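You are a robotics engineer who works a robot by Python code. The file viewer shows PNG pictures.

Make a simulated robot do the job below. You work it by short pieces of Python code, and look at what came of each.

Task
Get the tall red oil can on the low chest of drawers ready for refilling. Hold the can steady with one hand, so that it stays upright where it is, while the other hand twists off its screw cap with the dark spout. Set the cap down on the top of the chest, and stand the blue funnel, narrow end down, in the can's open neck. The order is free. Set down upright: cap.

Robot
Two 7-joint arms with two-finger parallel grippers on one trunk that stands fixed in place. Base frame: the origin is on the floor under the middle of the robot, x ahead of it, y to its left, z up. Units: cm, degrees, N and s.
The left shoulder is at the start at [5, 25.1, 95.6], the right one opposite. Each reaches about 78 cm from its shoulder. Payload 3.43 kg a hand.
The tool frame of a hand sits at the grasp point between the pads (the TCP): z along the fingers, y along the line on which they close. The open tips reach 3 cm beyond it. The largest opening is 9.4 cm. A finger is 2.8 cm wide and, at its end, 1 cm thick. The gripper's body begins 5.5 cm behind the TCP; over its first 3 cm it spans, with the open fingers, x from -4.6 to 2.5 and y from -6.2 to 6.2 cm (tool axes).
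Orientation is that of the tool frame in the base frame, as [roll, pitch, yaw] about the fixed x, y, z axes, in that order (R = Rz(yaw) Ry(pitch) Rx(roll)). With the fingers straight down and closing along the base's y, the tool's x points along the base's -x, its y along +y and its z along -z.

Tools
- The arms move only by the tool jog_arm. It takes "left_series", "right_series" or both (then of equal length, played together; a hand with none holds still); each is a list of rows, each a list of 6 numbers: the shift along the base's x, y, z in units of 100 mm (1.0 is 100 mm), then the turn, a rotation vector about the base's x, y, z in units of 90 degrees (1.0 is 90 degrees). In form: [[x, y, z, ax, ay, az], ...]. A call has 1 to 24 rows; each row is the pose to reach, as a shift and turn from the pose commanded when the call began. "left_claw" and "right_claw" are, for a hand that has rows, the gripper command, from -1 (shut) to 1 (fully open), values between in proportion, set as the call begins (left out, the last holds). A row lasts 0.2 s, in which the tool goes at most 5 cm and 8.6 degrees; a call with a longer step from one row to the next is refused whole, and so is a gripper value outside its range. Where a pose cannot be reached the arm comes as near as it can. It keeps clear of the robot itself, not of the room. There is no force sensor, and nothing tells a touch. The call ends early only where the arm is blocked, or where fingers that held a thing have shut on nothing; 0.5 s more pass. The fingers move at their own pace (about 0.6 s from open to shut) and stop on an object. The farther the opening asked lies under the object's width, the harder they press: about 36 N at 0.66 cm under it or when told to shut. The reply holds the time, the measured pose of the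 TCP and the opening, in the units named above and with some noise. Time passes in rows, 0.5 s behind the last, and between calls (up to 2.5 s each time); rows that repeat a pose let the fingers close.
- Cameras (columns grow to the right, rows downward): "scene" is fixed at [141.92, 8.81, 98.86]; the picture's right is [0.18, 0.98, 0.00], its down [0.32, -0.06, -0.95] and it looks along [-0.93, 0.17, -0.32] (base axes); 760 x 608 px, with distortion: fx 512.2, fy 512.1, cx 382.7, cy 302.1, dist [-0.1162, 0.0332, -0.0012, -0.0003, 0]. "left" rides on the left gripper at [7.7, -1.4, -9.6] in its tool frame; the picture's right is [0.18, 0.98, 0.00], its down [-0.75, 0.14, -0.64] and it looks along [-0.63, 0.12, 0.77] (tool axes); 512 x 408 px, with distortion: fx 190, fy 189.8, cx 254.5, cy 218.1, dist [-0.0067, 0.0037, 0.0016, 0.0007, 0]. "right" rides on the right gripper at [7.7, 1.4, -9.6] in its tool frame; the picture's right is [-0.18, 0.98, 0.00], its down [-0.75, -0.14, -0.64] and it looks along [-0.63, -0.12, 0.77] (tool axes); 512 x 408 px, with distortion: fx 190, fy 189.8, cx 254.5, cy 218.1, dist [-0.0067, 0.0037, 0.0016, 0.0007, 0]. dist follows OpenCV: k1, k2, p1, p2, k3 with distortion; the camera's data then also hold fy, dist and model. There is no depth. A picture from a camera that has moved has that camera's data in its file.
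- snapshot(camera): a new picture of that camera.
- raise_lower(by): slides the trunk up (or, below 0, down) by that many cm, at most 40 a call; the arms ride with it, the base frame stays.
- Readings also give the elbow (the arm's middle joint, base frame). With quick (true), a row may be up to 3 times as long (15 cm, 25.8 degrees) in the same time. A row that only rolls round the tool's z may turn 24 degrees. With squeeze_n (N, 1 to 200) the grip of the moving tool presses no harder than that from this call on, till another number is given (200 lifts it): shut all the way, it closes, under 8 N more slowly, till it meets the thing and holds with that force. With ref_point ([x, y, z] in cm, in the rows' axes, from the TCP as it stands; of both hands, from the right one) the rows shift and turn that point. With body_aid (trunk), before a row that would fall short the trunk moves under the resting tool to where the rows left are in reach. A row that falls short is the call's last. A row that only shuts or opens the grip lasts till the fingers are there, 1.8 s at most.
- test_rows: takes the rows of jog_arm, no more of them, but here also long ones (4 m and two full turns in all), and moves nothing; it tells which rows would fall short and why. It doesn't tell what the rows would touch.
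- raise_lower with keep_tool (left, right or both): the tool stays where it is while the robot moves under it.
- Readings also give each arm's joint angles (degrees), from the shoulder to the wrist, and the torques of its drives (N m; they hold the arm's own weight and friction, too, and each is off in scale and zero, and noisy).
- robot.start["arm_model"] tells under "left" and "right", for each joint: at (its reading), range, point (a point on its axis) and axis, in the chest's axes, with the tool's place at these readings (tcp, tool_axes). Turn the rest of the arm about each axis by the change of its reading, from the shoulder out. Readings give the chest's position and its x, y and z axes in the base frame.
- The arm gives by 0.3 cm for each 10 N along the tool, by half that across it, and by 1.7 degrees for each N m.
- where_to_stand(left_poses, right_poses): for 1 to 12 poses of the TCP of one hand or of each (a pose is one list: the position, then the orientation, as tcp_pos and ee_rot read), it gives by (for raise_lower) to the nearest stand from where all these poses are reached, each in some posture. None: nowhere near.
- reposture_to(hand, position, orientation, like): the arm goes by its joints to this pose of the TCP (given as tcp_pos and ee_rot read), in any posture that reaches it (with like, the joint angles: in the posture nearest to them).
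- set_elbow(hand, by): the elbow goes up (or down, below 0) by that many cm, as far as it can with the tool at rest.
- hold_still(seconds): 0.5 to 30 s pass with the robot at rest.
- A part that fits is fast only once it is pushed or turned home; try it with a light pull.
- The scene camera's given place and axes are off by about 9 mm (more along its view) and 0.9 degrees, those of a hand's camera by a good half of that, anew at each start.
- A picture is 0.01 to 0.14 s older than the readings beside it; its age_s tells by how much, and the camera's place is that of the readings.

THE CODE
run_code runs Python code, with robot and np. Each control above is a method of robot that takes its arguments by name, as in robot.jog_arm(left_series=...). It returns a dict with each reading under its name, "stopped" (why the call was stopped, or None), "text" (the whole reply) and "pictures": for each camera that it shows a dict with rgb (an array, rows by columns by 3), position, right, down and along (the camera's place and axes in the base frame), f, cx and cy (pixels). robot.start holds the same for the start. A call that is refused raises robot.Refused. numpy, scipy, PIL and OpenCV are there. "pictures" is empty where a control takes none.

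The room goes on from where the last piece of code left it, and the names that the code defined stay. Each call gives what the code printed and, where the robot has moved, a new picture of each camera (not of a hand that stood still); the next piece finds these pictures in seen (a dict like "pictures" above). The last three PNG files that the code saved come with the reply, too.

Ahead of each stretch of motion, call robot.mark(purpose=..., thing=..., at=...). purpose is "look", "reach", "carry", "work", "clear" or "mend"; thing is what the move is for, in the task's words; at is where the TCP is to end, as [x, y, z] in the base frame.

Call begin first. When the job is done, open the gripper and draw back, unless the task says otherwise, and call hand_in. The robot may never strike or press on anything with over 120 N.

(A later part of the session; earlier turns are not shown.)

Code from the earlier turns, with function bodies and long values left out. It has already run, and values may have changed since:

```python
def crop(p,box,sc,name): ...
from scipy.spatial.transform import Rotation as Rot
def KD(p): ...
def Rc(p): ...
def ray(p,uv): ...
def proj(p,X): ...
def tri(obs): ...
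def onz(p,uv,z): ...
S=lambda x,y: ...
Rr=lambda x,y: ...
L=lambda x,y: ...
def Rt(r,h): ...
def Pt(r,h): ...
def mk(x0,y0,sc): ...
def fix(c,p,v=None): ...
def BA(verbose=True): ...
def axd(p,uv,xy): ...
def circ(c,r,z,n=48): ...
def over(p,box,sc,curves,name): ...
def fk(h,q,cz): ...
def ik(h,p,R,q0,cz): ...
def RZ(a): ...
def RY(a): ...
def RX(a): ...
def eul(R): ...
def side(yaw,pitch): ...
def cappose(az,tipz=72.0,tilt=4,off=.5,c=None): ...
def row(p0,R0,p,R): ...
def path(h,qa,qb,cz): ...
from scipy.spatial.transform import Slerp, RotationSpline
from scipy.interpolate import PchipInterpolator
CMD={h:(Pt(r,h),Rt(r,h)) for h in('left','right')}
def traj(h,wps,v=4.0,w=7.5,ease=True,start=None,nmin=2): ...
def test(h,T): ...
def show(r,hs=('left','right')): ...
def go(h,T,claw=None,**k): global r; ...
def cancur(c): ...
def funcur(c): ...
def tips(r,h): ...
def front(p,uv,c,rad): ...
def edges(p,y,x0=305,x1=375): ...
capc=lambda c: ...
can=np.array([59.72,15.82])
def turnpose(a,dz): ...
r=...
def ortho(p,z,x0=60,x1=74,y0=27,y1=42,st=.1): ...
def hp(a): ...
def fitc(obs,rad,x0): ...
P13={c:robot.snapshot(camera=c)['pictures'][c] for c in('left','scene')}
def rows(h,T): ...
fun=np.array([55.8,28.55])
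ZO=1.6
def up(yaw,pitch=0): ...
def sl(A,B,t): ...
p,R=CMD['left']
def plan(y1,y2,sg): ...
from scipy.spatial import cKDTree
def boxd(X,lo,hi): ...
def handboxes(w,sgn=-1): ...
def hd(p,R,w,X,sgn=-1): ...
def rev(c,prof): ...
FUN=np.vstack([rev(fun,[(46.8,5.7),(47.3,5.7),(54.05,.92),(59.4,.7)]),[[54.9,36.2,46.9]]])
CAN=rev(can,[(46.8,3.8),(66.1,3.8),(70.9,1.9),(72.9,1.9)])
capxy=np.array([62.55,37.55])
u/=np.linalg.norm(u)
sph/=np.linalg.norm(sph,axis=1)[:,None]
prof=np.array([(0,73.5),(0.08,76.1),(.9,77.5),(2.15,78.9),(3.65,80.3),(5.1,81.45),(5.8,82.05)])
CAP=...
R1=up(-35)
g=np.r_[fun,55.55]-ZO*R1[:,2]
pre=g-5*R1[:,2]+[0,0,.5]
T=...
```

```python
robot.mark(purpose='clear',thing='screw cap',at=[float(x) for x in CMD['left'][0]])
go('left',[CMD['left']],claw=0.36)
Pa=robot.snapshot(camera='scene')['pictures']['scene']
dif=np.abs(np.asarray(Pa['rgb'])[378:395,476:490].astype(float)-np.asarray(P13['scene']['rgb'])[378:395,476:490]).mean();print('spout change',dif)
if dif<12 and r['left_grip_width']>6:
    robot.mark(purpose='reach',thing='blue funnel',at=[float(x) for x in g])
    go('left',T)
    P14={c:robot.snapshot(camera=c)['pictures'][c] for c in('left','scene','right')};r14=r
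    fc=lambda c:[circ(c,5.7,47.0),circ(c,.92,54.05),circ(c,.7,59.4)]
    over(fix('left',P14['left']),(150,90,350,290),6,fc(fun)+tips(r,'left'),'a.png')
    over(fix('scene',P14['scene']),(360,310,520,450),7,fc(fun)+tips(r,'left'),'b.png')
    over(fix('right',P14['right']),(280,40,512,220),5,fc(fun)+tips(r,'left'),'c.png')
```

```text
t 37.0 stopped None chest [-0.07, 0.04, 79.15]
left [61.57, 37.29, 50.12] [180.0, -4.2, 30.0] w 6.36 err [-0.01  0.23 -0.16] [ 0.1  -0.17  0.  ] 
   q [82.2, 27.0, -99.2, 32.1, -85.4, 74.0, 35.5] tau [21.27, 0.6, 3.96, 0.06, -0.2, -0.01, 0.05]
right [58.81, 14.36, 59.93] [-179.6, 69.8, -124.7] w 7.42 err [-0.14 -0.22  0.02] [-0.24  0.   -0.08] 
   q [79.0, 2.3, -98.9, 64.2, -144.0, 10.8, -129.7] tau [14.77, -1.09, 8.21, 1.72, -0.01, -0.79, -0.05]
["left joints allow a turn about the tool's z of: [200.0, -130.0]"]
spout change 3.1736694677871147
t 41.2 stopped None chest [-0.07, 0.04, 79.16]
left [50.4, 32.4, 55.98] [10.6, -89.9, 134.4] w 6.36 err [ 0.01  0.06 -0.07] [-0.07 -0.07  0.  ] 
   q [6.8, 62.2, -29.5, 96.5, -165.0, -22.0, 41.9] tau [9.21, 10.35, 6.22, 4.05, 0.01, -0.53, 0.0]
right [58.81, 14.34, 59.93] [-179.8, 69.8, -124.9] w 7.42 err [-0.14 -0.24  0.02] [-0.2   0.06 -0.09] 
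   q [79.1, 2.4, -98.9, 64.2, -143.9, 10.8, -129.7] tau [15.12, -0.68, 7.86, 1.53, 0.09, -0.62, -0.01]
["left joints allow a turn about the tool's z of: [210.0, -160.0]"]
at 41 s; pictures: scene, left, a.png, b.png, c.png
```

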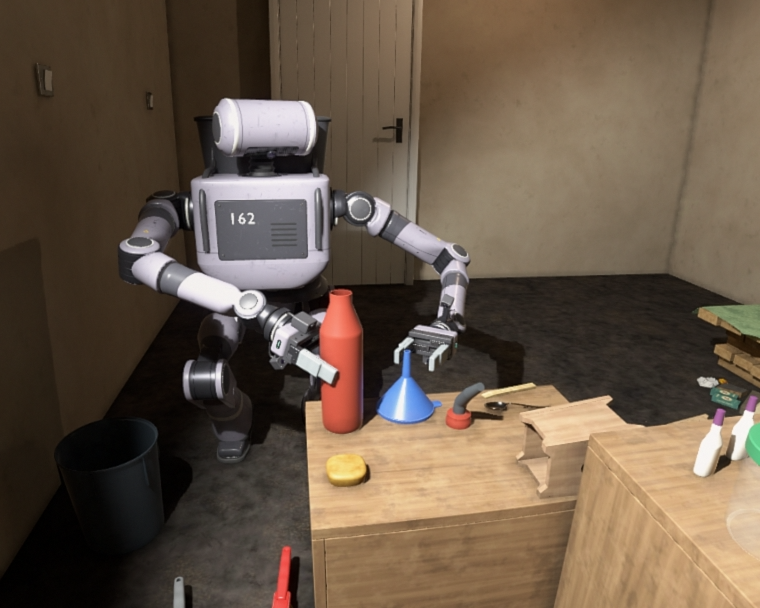

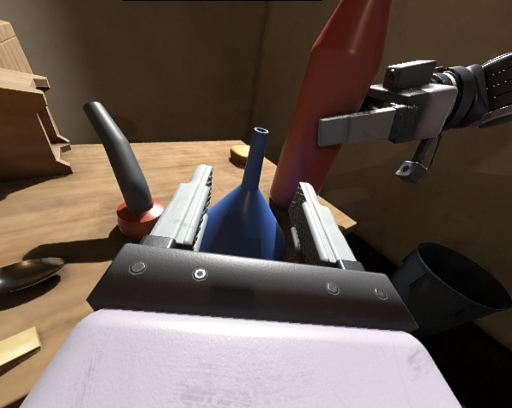

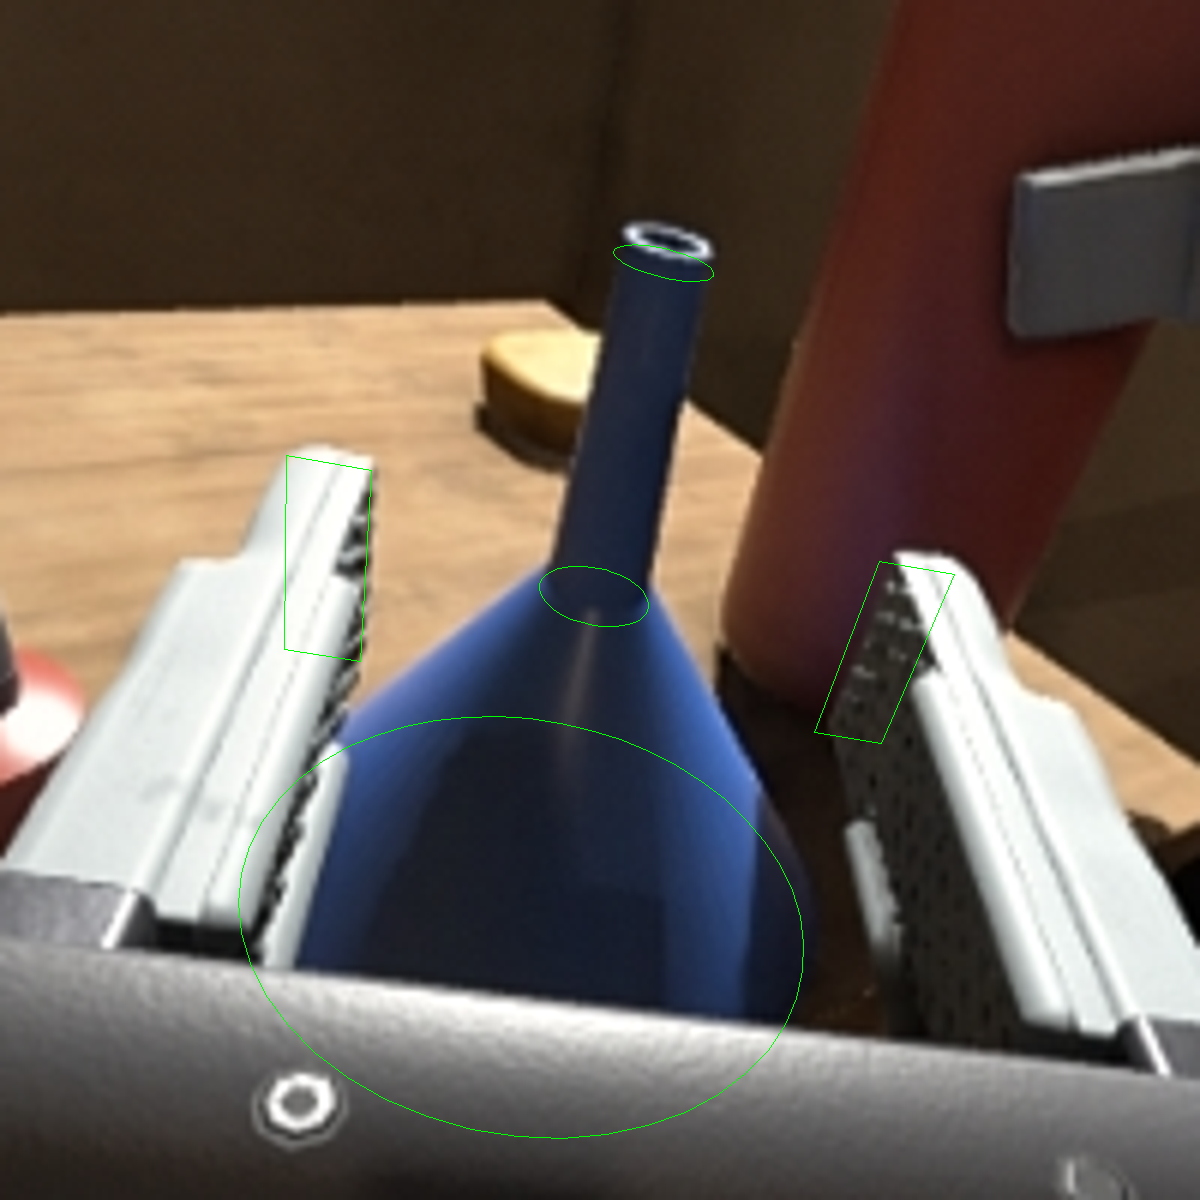

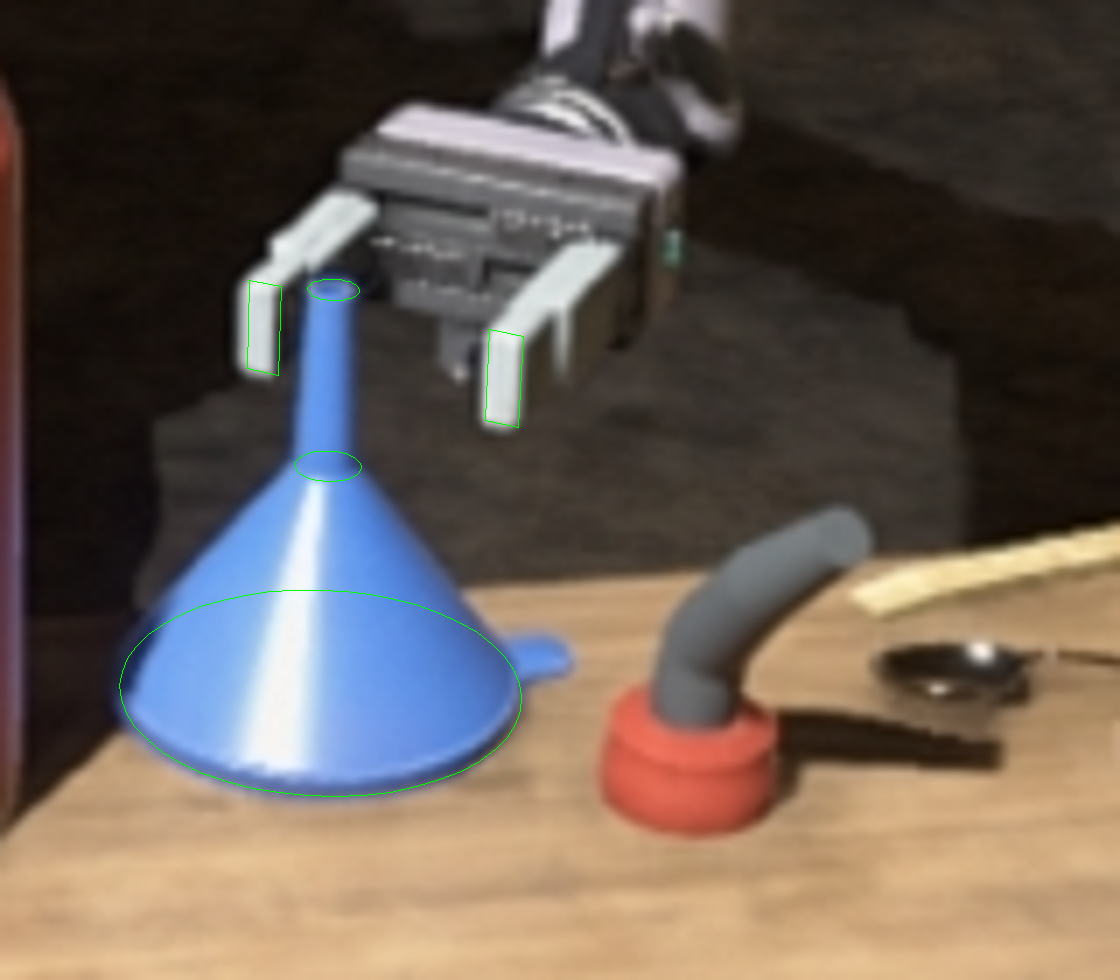

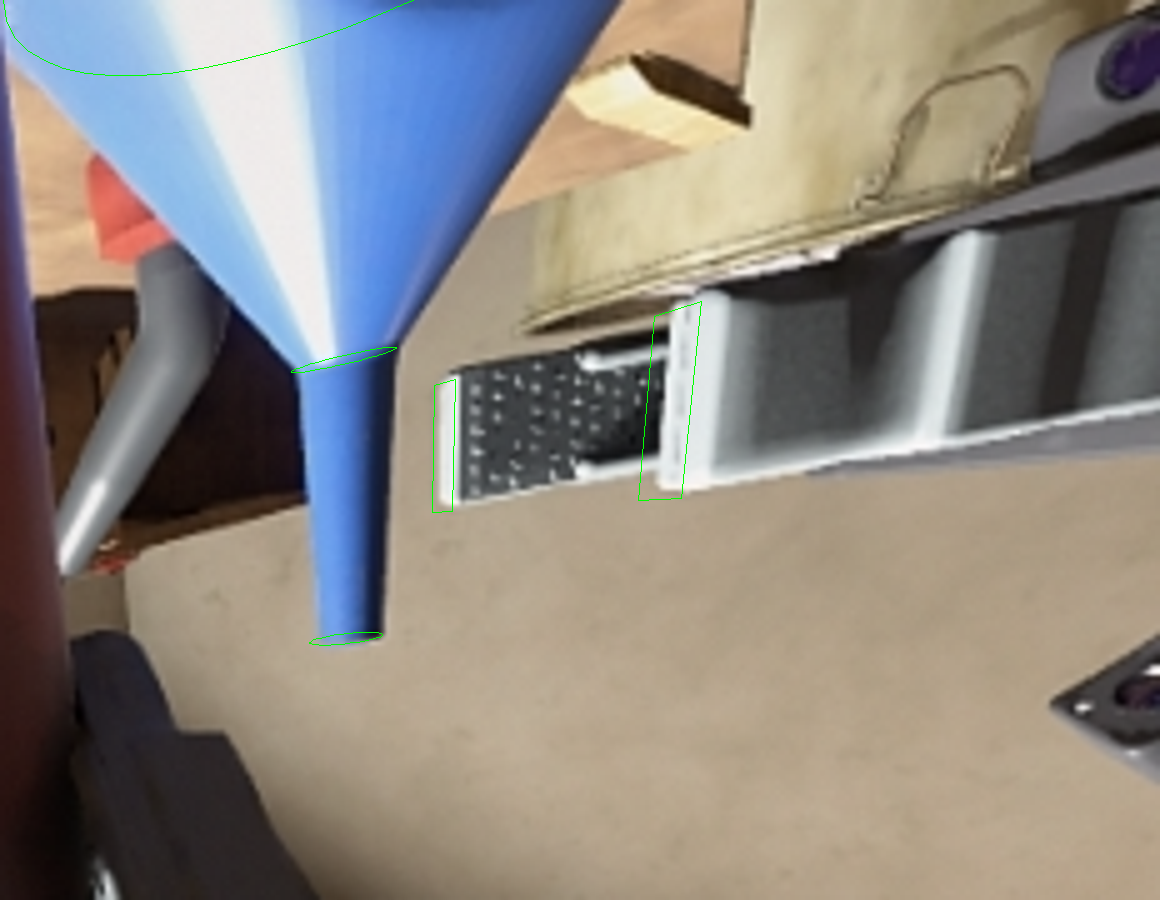

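```python
fun=np.array([55.75,28.5]);g=np.r_[fun,55.8]-ZO*R1[:,2]
robot.mark(purpose='reach',thing='blue funnel',at=[float(x) for x in g])
go('left',traj('left',[(g,R1)],v=1.8),claw=-0.2)
if r['stopped'] is None and np.linalg.norm(Pt(r,'left')-g)<.4:
    go('left',[CMD['left']],claw=-1,squeeze_n=28)
P15={c:robot.snapshot(camera=c)['pictures'][c] for c in('left','scene','right')};r15=r
over(fix('left',P15['left']),(150,90,350,290),6,fc(fun),'a.png')
over(fix('scene',P15['scene']),(360,310,520,450),7,fc(fun),'b.png')
over(fix('right',P15['right']),(280,0,512,220),5,fc(fun),'c.png')
```

```text
t 42.5 stopped None chest [-0.01, -0.03, 79.1]
left [54.31, 29.48, 55.63] [7.1, -89.8, 137.9] w 3.74 err [-0.13  0.06 -0.17] [-0.13 -0.15 -0.  ] 
   q [23.2, 58.4, -44.7, 90.9, -157.8, -19.3, 36.0] tau [10.29, 9.17, 6.68, 4.52, -0.05, -0.45, 0.02]
right [58.8, 14.34, 59.93] [-179.8, 69.9, -124.8] w 7.42 err [-0.15 -0.24  0.02] [-0.12  0.    0.01] 
   q [79.2, 2.4, -99.0, 64.4, -143.8, 10.8, -129.7] tau [14.4, -1.24, 8.42, 2.01, -0.09, -0.7, -0.03]
["left joints allow a turn about the tool's z of: [210.0, -160.0]"]
t 43.9 stopped None chest [-0.01, -0.03, 79.1]
left [54.44, 29.54, 55.8] [89.3, -89.8, 55.7] w 1.74 err [0.   0.12 0.  ] [-0.17  0.11 -0.  ] 
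   q [23.5, 58.7, -45.0, 91.1, -157.7, -19.0, 36.4] tau [10.64, 8.45, 6.76, 3.84, 0.01, -0.57, 0.0]
right [58.8, 14.35, 59.93] [-179.8, 69.9, -124.8] w 7.42 err [-0.15 -0.23  0.02] [-0.12  0.    0.01] 
   q [79.2, 2.4, -99.0, 64.3, -143.8, 10.8, -129.7] tau [14.88, -1.1, 8.28, 1.78, 0.02, -0.6, -0.01]
["left joints allow a turn about the tool's z of: [210.0, -160.0]"]
at 44 s; pictures: scene, left, a.png, b.png, c.png
```

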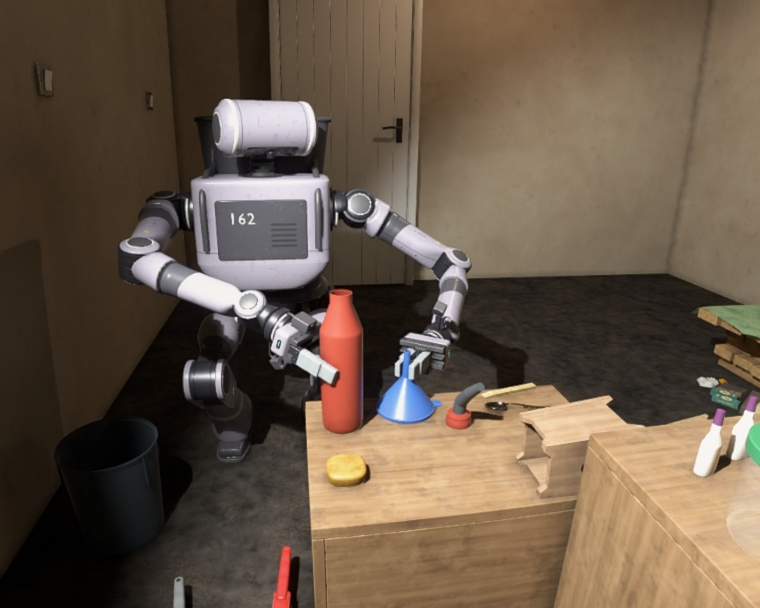

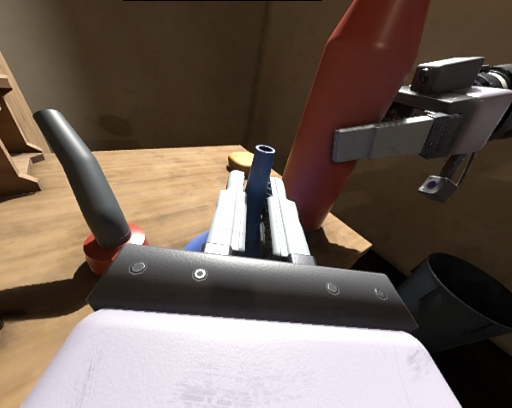

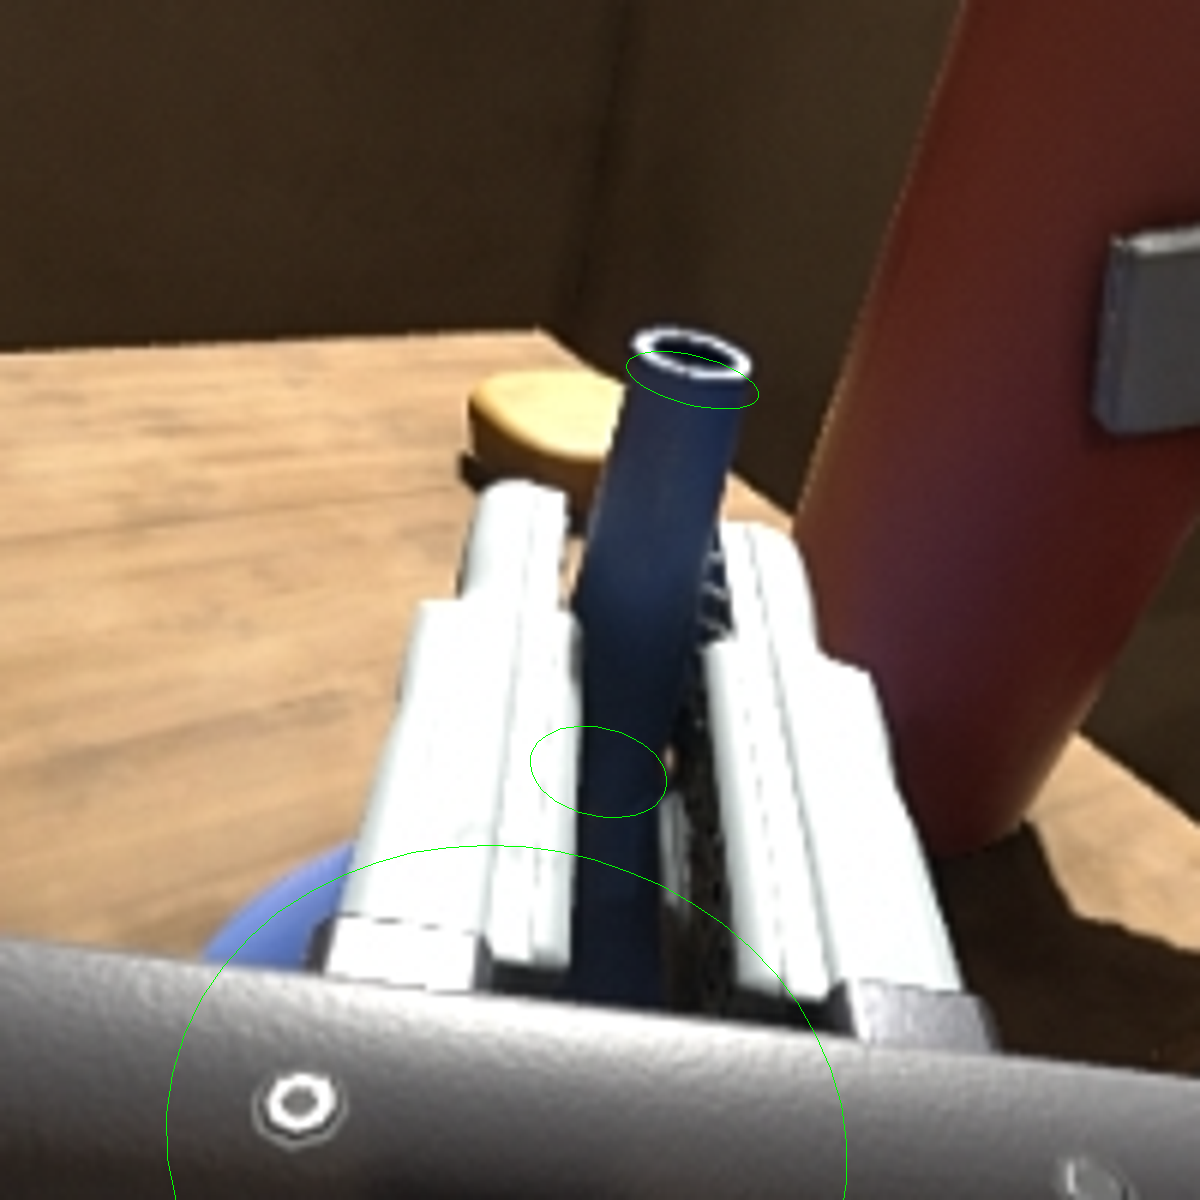

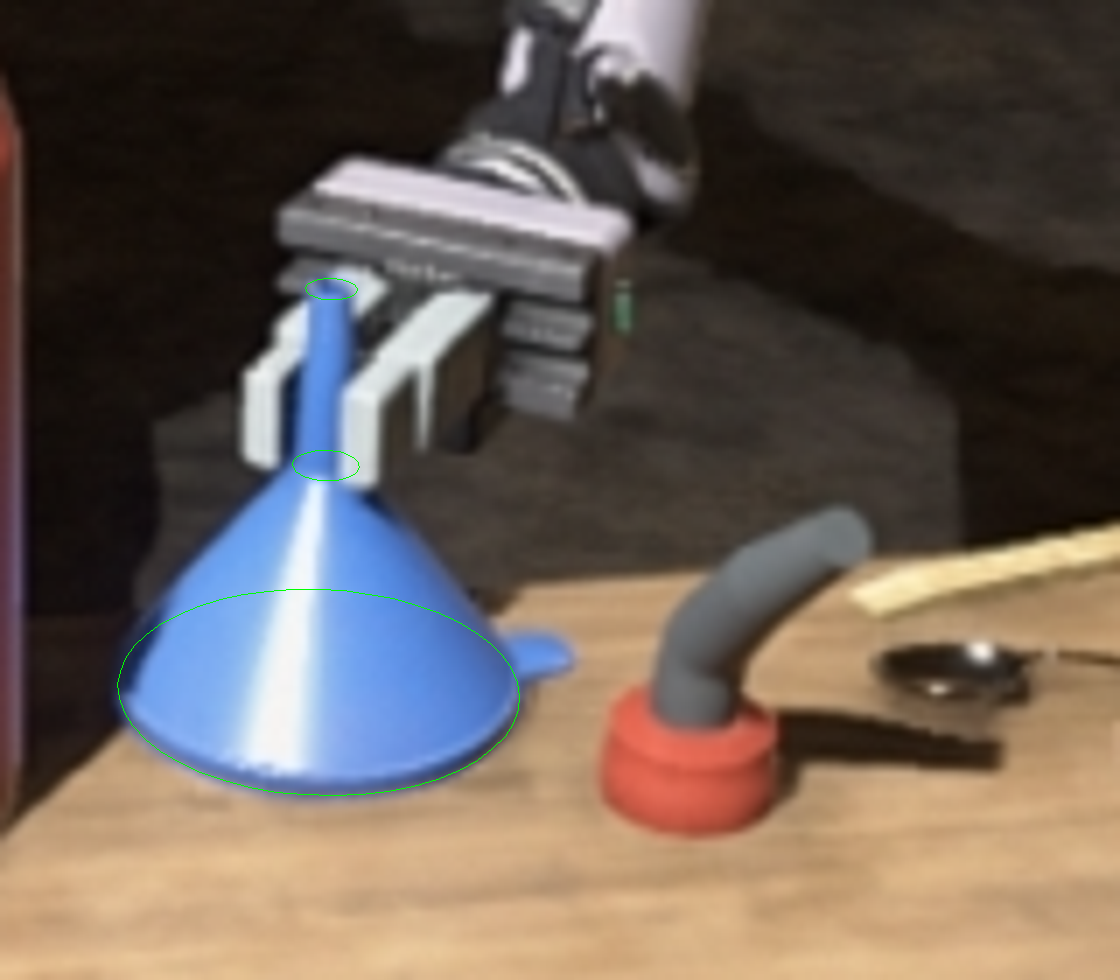

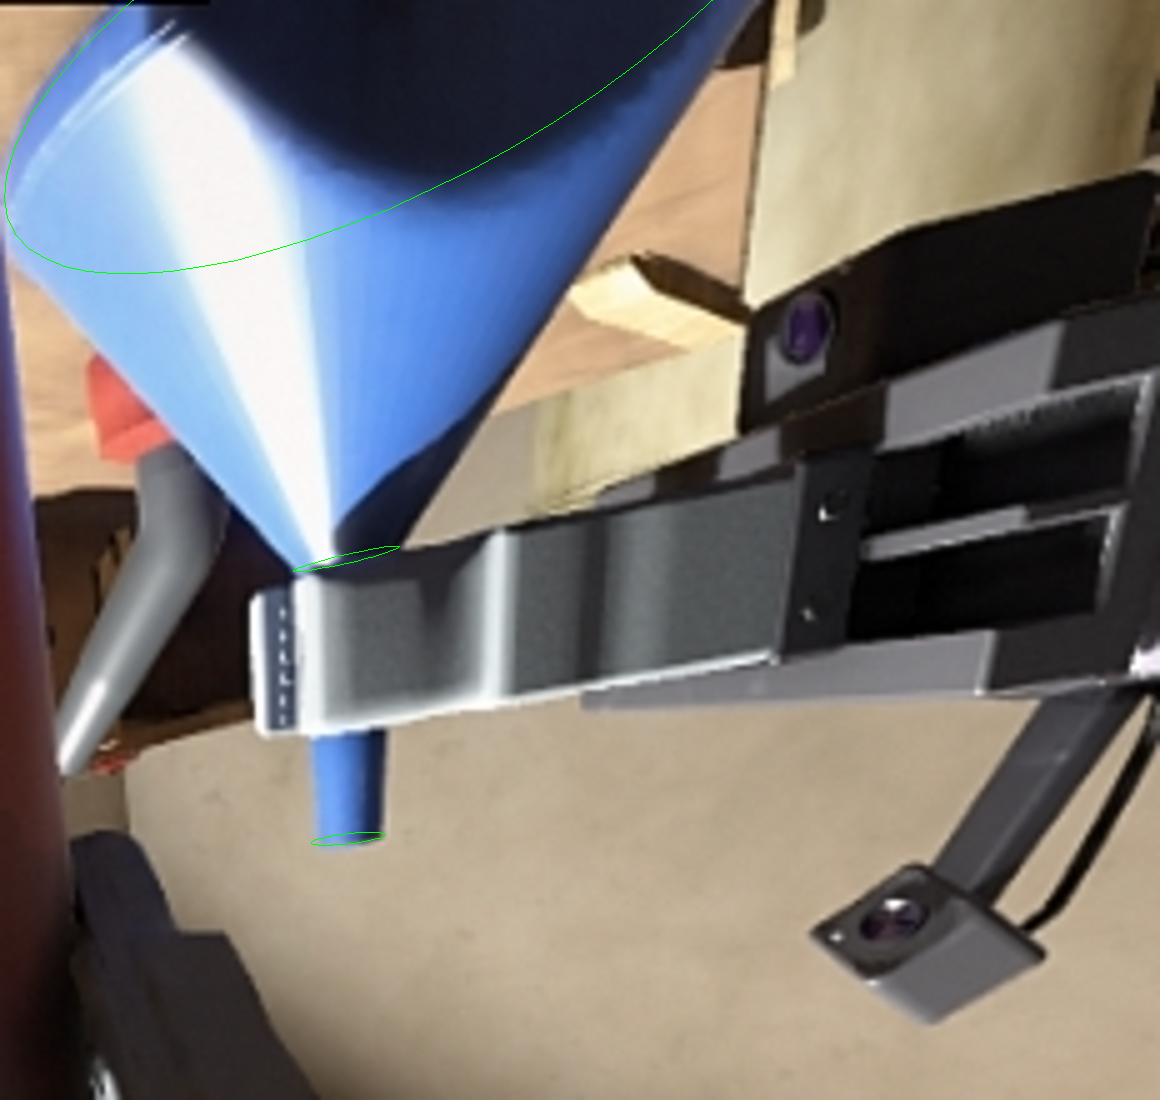

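```python
FT=(FUN-g)@R1
y2=-45;R2=side(y2,0);neck=np.array([59.72,15.8]);ab=np.r_[neck,79.3]-ZO*R2[:,2]
idx=[0,1,2,3,6,12,18,22,24]
wp=[g,g+[0,0,1.2],g+[-.2,.1,3.8],g+[-.5,.2,7],g+[-1.3,.3,15],np.array([53.5,27.5,78.5]),np.array([56,22,81.]),ab+[-.6,1.2,1.],ab]
pp=PchipInterpolator(idx,np.array(wp))
st=np.r_[0,3,6,np.full(19,8.45),7,3.45];ro=np.cumsum(st);print(ro[-1])
T=[(pp(i+1),up(-35+(y2+35)*ro[i]/180)@RZ(ro[i])) for i in range(24)]
RH=np.vstack([np.random.default_rng(1).uniform(lo,hi,(1500,3)) for lo,hi in handboxes(7.4,1)])@Rt(r,'right').T+Pt(r,'right')
trees=[cKDTree(X) for X in(CAP,CAN,RH)]
for a,b in T:
    X=a+FT@b.T;print(a,'funnel',*['%.1f'%t.query(X)[0].min() for t in trees],'hand',*['%.1f'%hd(a,b,1.8,X) for X in(CAP,CAN,RH)])
test('left',T)
print('at insertion',[hd(ab-[0,0,4.7],R2,9.4,X) for X in(CAN,RH)])
```

```text
179.99999999999997
[54.44 29.42 57.  ] funnel 3.2 3.8 8.0 hand 8.7 6.9 6.0
[54.24 29.52 59.6 ] funnel 3.4 4.3 7.1 hand 9.8 7.0 6.0
[53.94 29.62 62.8 ] funnel 4.4 5.0 6.2 hand 11.8 7.2 6.4
[53.61 29.67 65.79] funnel 6.0 6.1 6.3 hand 14.0 7.4 7.6
[53.28 29.7  68.58] funnel 8.3 7.1 6.7 hand 16.3 8.0 9.4
[53.14 29.72 70.8 ] funnel 10.5 8.0 8.0 hand 18.2 8.6 10.9
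[53.15 29.63 72.54] funnel 12.3 8.9 9.5 hand 19.3 9.2 12.2
[53.19 29.38 74.12] funnel 13.2 9.6 11.2 hand 20.3 9.3 13.4
[53.24 29.   75.53] funnel 13.8 10.3 12.8 hand 21.3 9.1 14.5
[53.31 28.54 76.75] funnel 14.6 10.4 14.4 hand 22.3 8.9 15.5
[53.4  28.03 77.74] funnel 15.6 10.2 16.0 hand 22.7 8.8 15.9
[53.5 27.5 78.5] funnel 16.7 10.0 17.0 hand 23.0 8.6 16.0
[53.69 26.86 79.12] funnel 18.1 9.6 16.7 hand 23.2 8.2 16.0
[54.04 26.02 79.71] funnel 19.7 9.0 16.2 hand 23.6 7.8 15.8
[54.49 25.06 80.22] funnel 21.6 8.3 15.7 hand 24.0 7.3 15.7
[54.99 24.03 80.63] funnel 23.5 7.5 15.1 hand 24.4 6.8 15.6
[55.51 22.99 80.9 ] funnel 25.4 6.7 14.5 hand 25.0 6.4 15.4
[56. 22. 81.] funnel 27.2 6.0 14.0 hand 25.1 6.0 14.8
[56.5  21.   80.94] funnel 28.9 5.2 13.4 hand 25.0 5.8 13.6
[57.04 19.96 80.79] funnel 29.7 4.5 12.8 hand 24.9 5.6 12.5
[57.56 18.97 80.56] funnel 29.6 4.1 12.2 hand 25.0 5.5 11.4
[57.99 18.13 80.3 ] funnel 29.5 3.8 11.8 hand 24.5 5.5 10.5
[58.32 17.47 79.88] funnel 29.3 3.5 11.2 hand 23.3 5.4 9.6
[58.59 16.93 79.3 ] funnel 29.2 3.0 10.6 hand 22.5 4.9 8.8
24 every row is in reach
at insertion [np.float64(2.797320461458124), np.float64(5.914891273810861)]
at 44 s; pictures: scene
```

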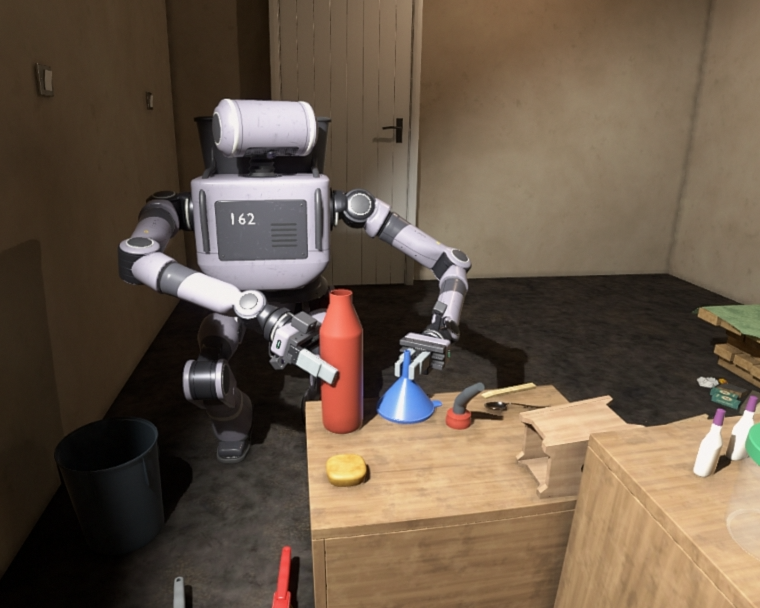

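```python
robot.mark(purpose='carry',thing='blue funnel',at=[float(x) for x in ab-[0,0,4.7]])
go('left',T)
P16={c:robot.snapshot(camera=c)['pictures'][c] for c in('left','scene','right')};r16=r
def heldc(r): 
    c=Pt(r,'left')+Rt(r,'left')@[0,0,1.65];return [circ(c,.65,c[2]-3.8),circ(c,.92,c[2]+1.6),circ(c,5.7,c[2]+8.9)]
nk=lambda c:[circ(c,1.9,72.85),circ(c,1.9,71),circ(c,3.8,66.1)]
over(fix('left',P16['left']),(170,20,370,220),6,heldc(r)+nk(neck),'a.png')
over(fix('scene',P16['scene']),(285,190,405,345),7,heldc(r)+nk(neck),'b.png')
```

```text
t 49.1 stopped None chest [-0.01, -0.03, 79.14]
left [58.65, 17.02, 79.27] [-98.7, 89.6, -143.6] w 1.73 err [ 0.06  0.09 -0.03] [-0.24  0.32  0.1 ] 
   q [92.0, 56.8, -92.3, 100.6, -142.8, -1.2, -125.8] tau [16.42, -0.36, 7.42, 0.62, -0.22, -0.36, 0.15]
right [58.81, 14.35, 59.93] [-179.8, 69.9, -124.8] w 7.42 err [-0.14 -0.23  0.02] [-0.12  0.    0.01] 
   q [79.4, 2.3, -99.4, 64.3, -144.9, 10.6, -128.1] tau [14.6, -1.09, 8.44, 1.71, 0.01, -0.63, 0.01]
["left joints allow a turn about the tool's z of: [60.0, -340.0]"]
at 49 s; pictures: scene, left, a.png, b.png
```

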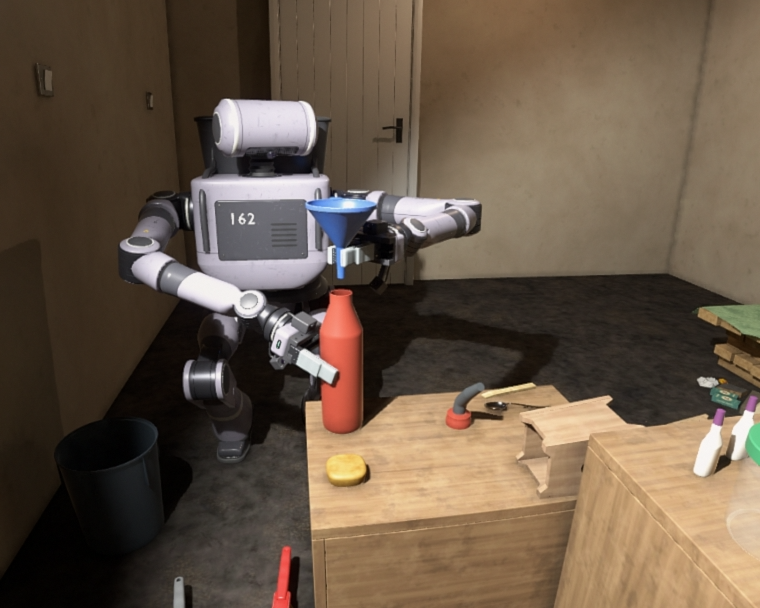

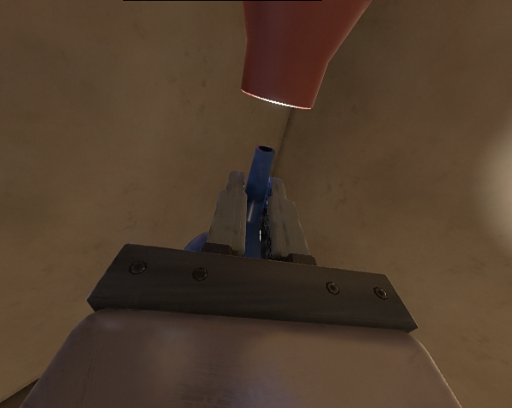

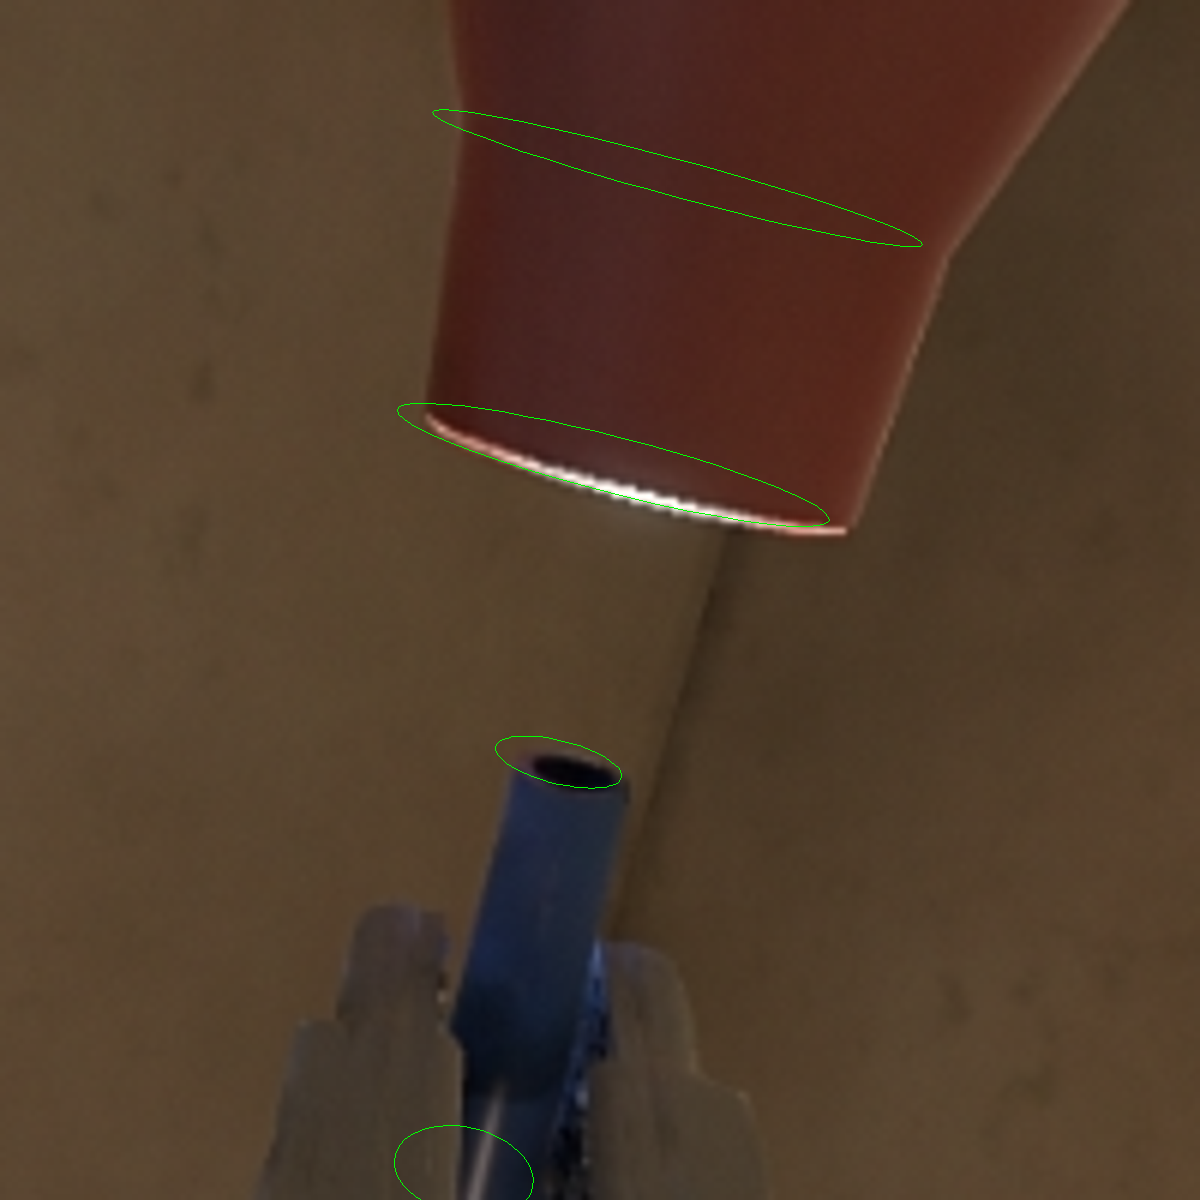

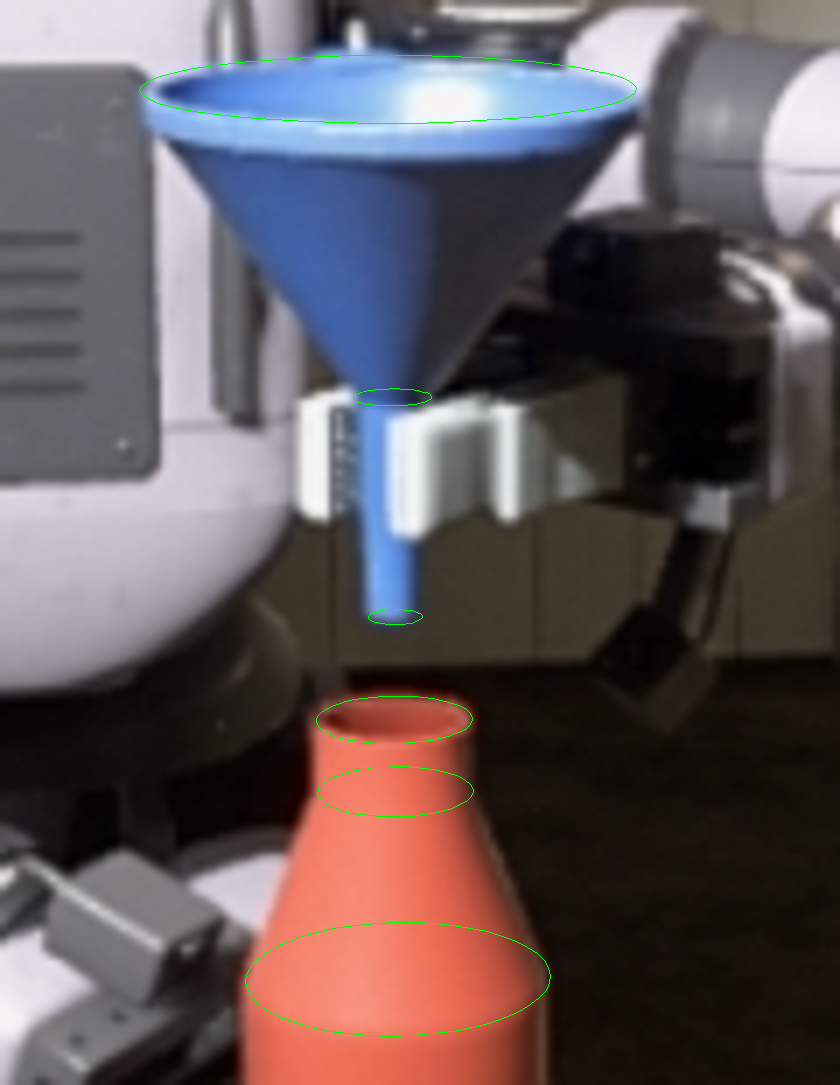

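```python
A16=mk(170,20,6);B16=mk(285,190,7);ql=fix('left',P16['left']);qs=fix('scene',P16['scene'])
N,e=tri([(ql,A16(637,472)),(qs,B16(391,718))]);print('neck',N,e)
Tp,e=tri([(ql,A16(571,773)),(qs,B16(390,620))]);print('tip',Tp,e)
dxy=np.clip(N[:2]-Tp[:2],-.4,.4);print(dxy)
p,R=CMD['left'];pin=np.r_[p[:2]+dxy,74.65]
T=[(np.r_[p[:2]+dxy*k,z],R) for k,z in((.6,78.7),(1,77.6),(1,76.5),(1,75.5),(1,74.9),(1,74.65))]
tr=robot.test_rows(left_series=rows('left',T))['text'];print(tr)
if 'every row' in tr:
    robot.mark(purpose='carry',thing='blue funnel',at=[float(x) for x in pin])
    go('left',T)
    P17={c:robot.snapshot(camera=c)['pictures'][c] for c in('left','scene')};r17=r
    crop(P17['left'],(170,70,370,270),5,'a.png');crop(P17['scene'],(285,200,405,345),7,'b.png')
```

```text
neck [60.14 15.7  72.98] [array([-0.55,  0.85]), array([0.08, 0.27])]
tip [60.26 15.7  75.62] [array([ 0.35, -1.4 ]), array([ 0.08, -0.5 ])]
[-0.12 -0.  ]
every row is in reach
t 50.7 stopped None chest [-0.01, -0.03, 79.14]
left [58.5, 17.03, 74.52] [-96.8, 89.6, -141.8] w 1.73 err [ 0.03  0.1  -0.13] [-0.25  0.31 -0.  ] 
   q [77.5, 56.3, -82.1, 100.2, -146.2, -1.8, -130.6] tau [15.21, 2.1, 7.88, 1.78, -0.21, -0.4, -0.01]
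right [58.81, 14.35, 59.93] [-179.8, 69.9, -124.8] w 7.42 err [-0.14 -0.23  0.02] [-0.12  0.    0.01] 
   q [79.5, 2.3, -99.5, 64.3, -144.9, 10.6, -128.1] tau [14.2, -0.88, 8.36, 1.25, -0.14, -0.61, -0.11]
["left joints allow a turn about the tool's z of: [50.0, -350.0]"]
at 51 s; pictures: scene, left, a.png, b.png
```

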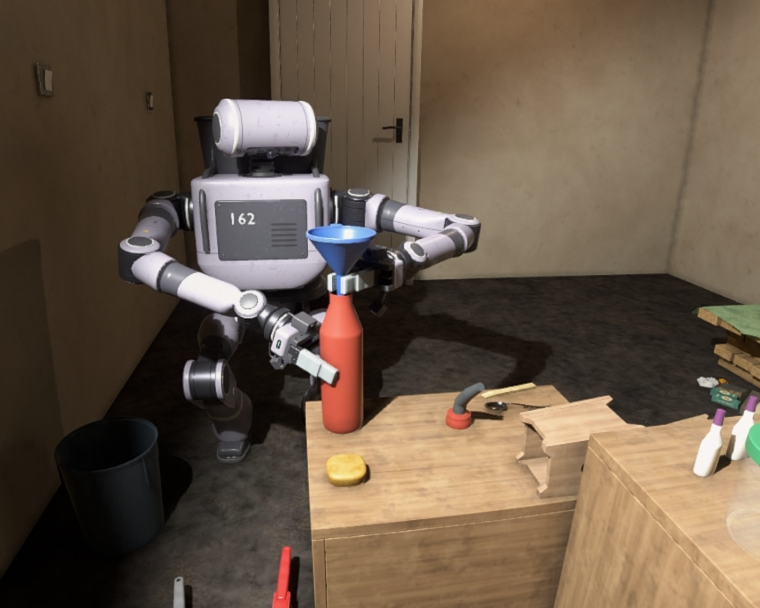

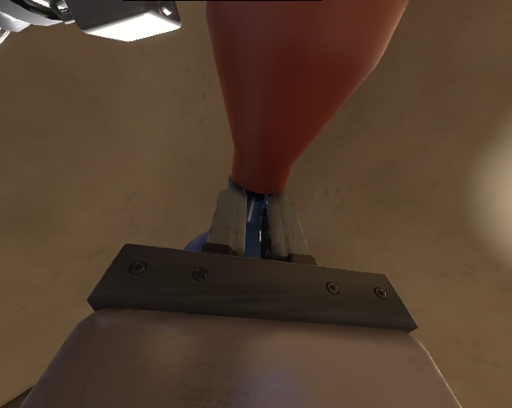

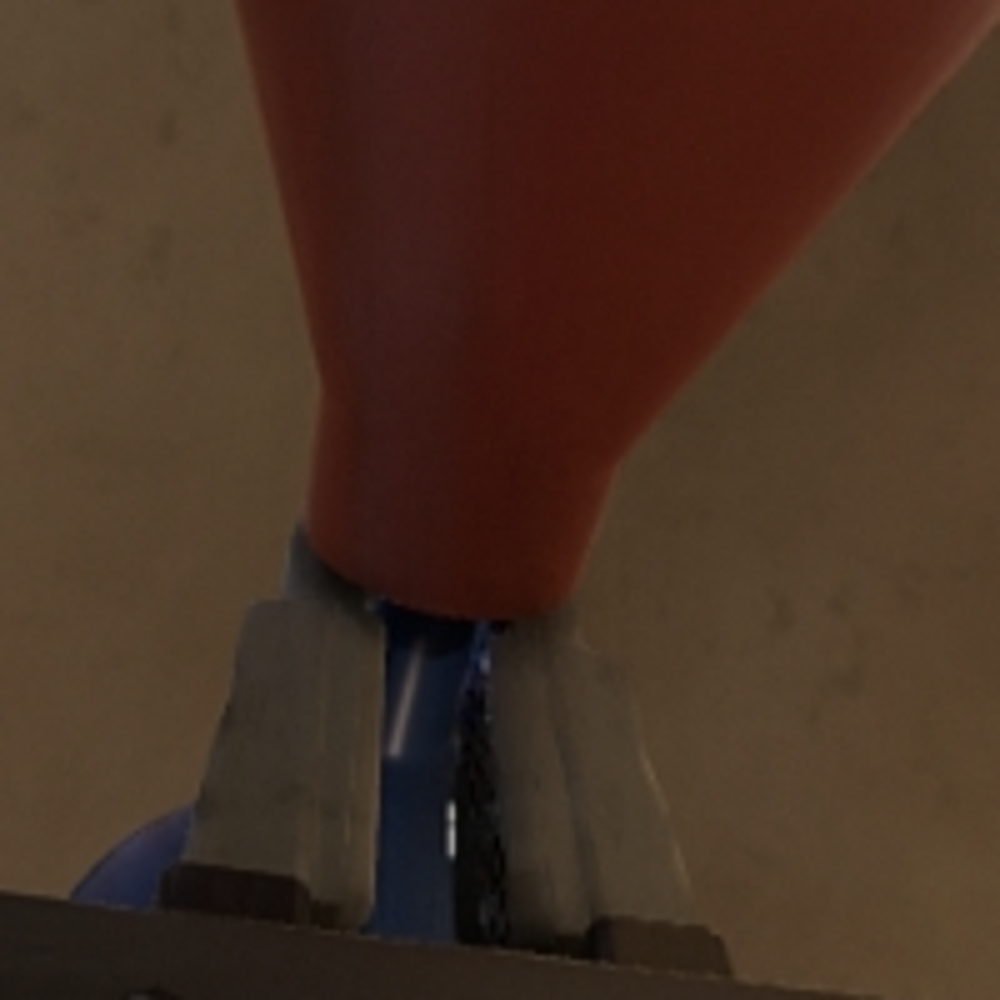

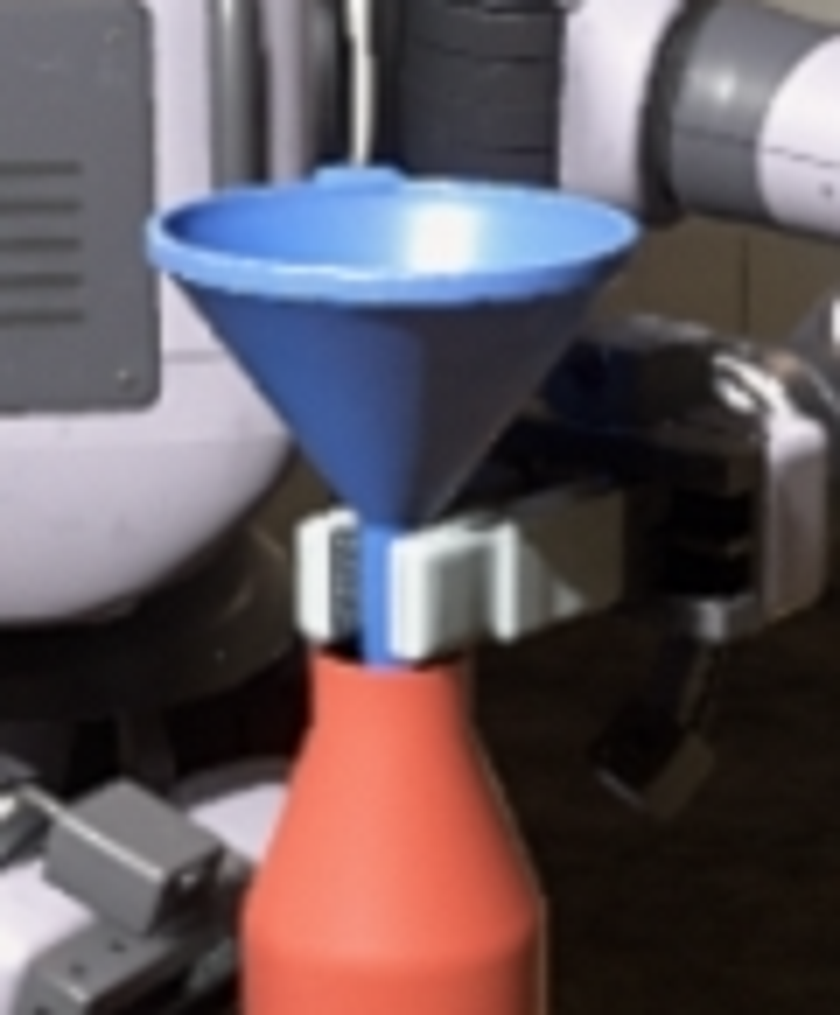

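```python
robot.mark(purpose='clear',thing='blue funnel',at=[float(x) for x in CMD['left'][0]])
go('left',[CMD['left']],claw=1)
P18={c:robot.snapshot(camera=c)['pictures'][c] for c in('left','scene')};r18=r
crop(P18['left'],(150,70,370,290),5,'a.png');crop(P18['scene'],(285,200,405,345),7,'b.png')
```

```text
t 51.7 stopped None chest [-0.01, -0.03, 79.14]
left [58.48, 17.03, 74.57] [70.8, 89.8, 25.9] w 9.39 err [ 0.01  0.1  -0.08] [ 0.09 -0.18  0.1 ] 
   q [77.3, 56.4, -81.8, 100.3, -146.5, -1.8, -130.9] tau [15.83, 1.49, 7.42, 1.66, -0.15, -0.41, 0.07]
right [58.81, 14.35, 59.93] [-179.8, 69.9, -124.8] w 7.42 err [-0.14 -0.23  0.02] [-0.12  0.    0.01] 
   q [79.5, 2.3, -99.5, 64.3, -144.9, 10.6, -128.1] tau [14.68, -0.86, 8.21, 1.82, -0.1, -0.58, 0.03]
["left joints allow a turn about the tool's z of: [50.0, -350.0]"]
at 52 s; pictures: scene, left, a.png, b.png
```

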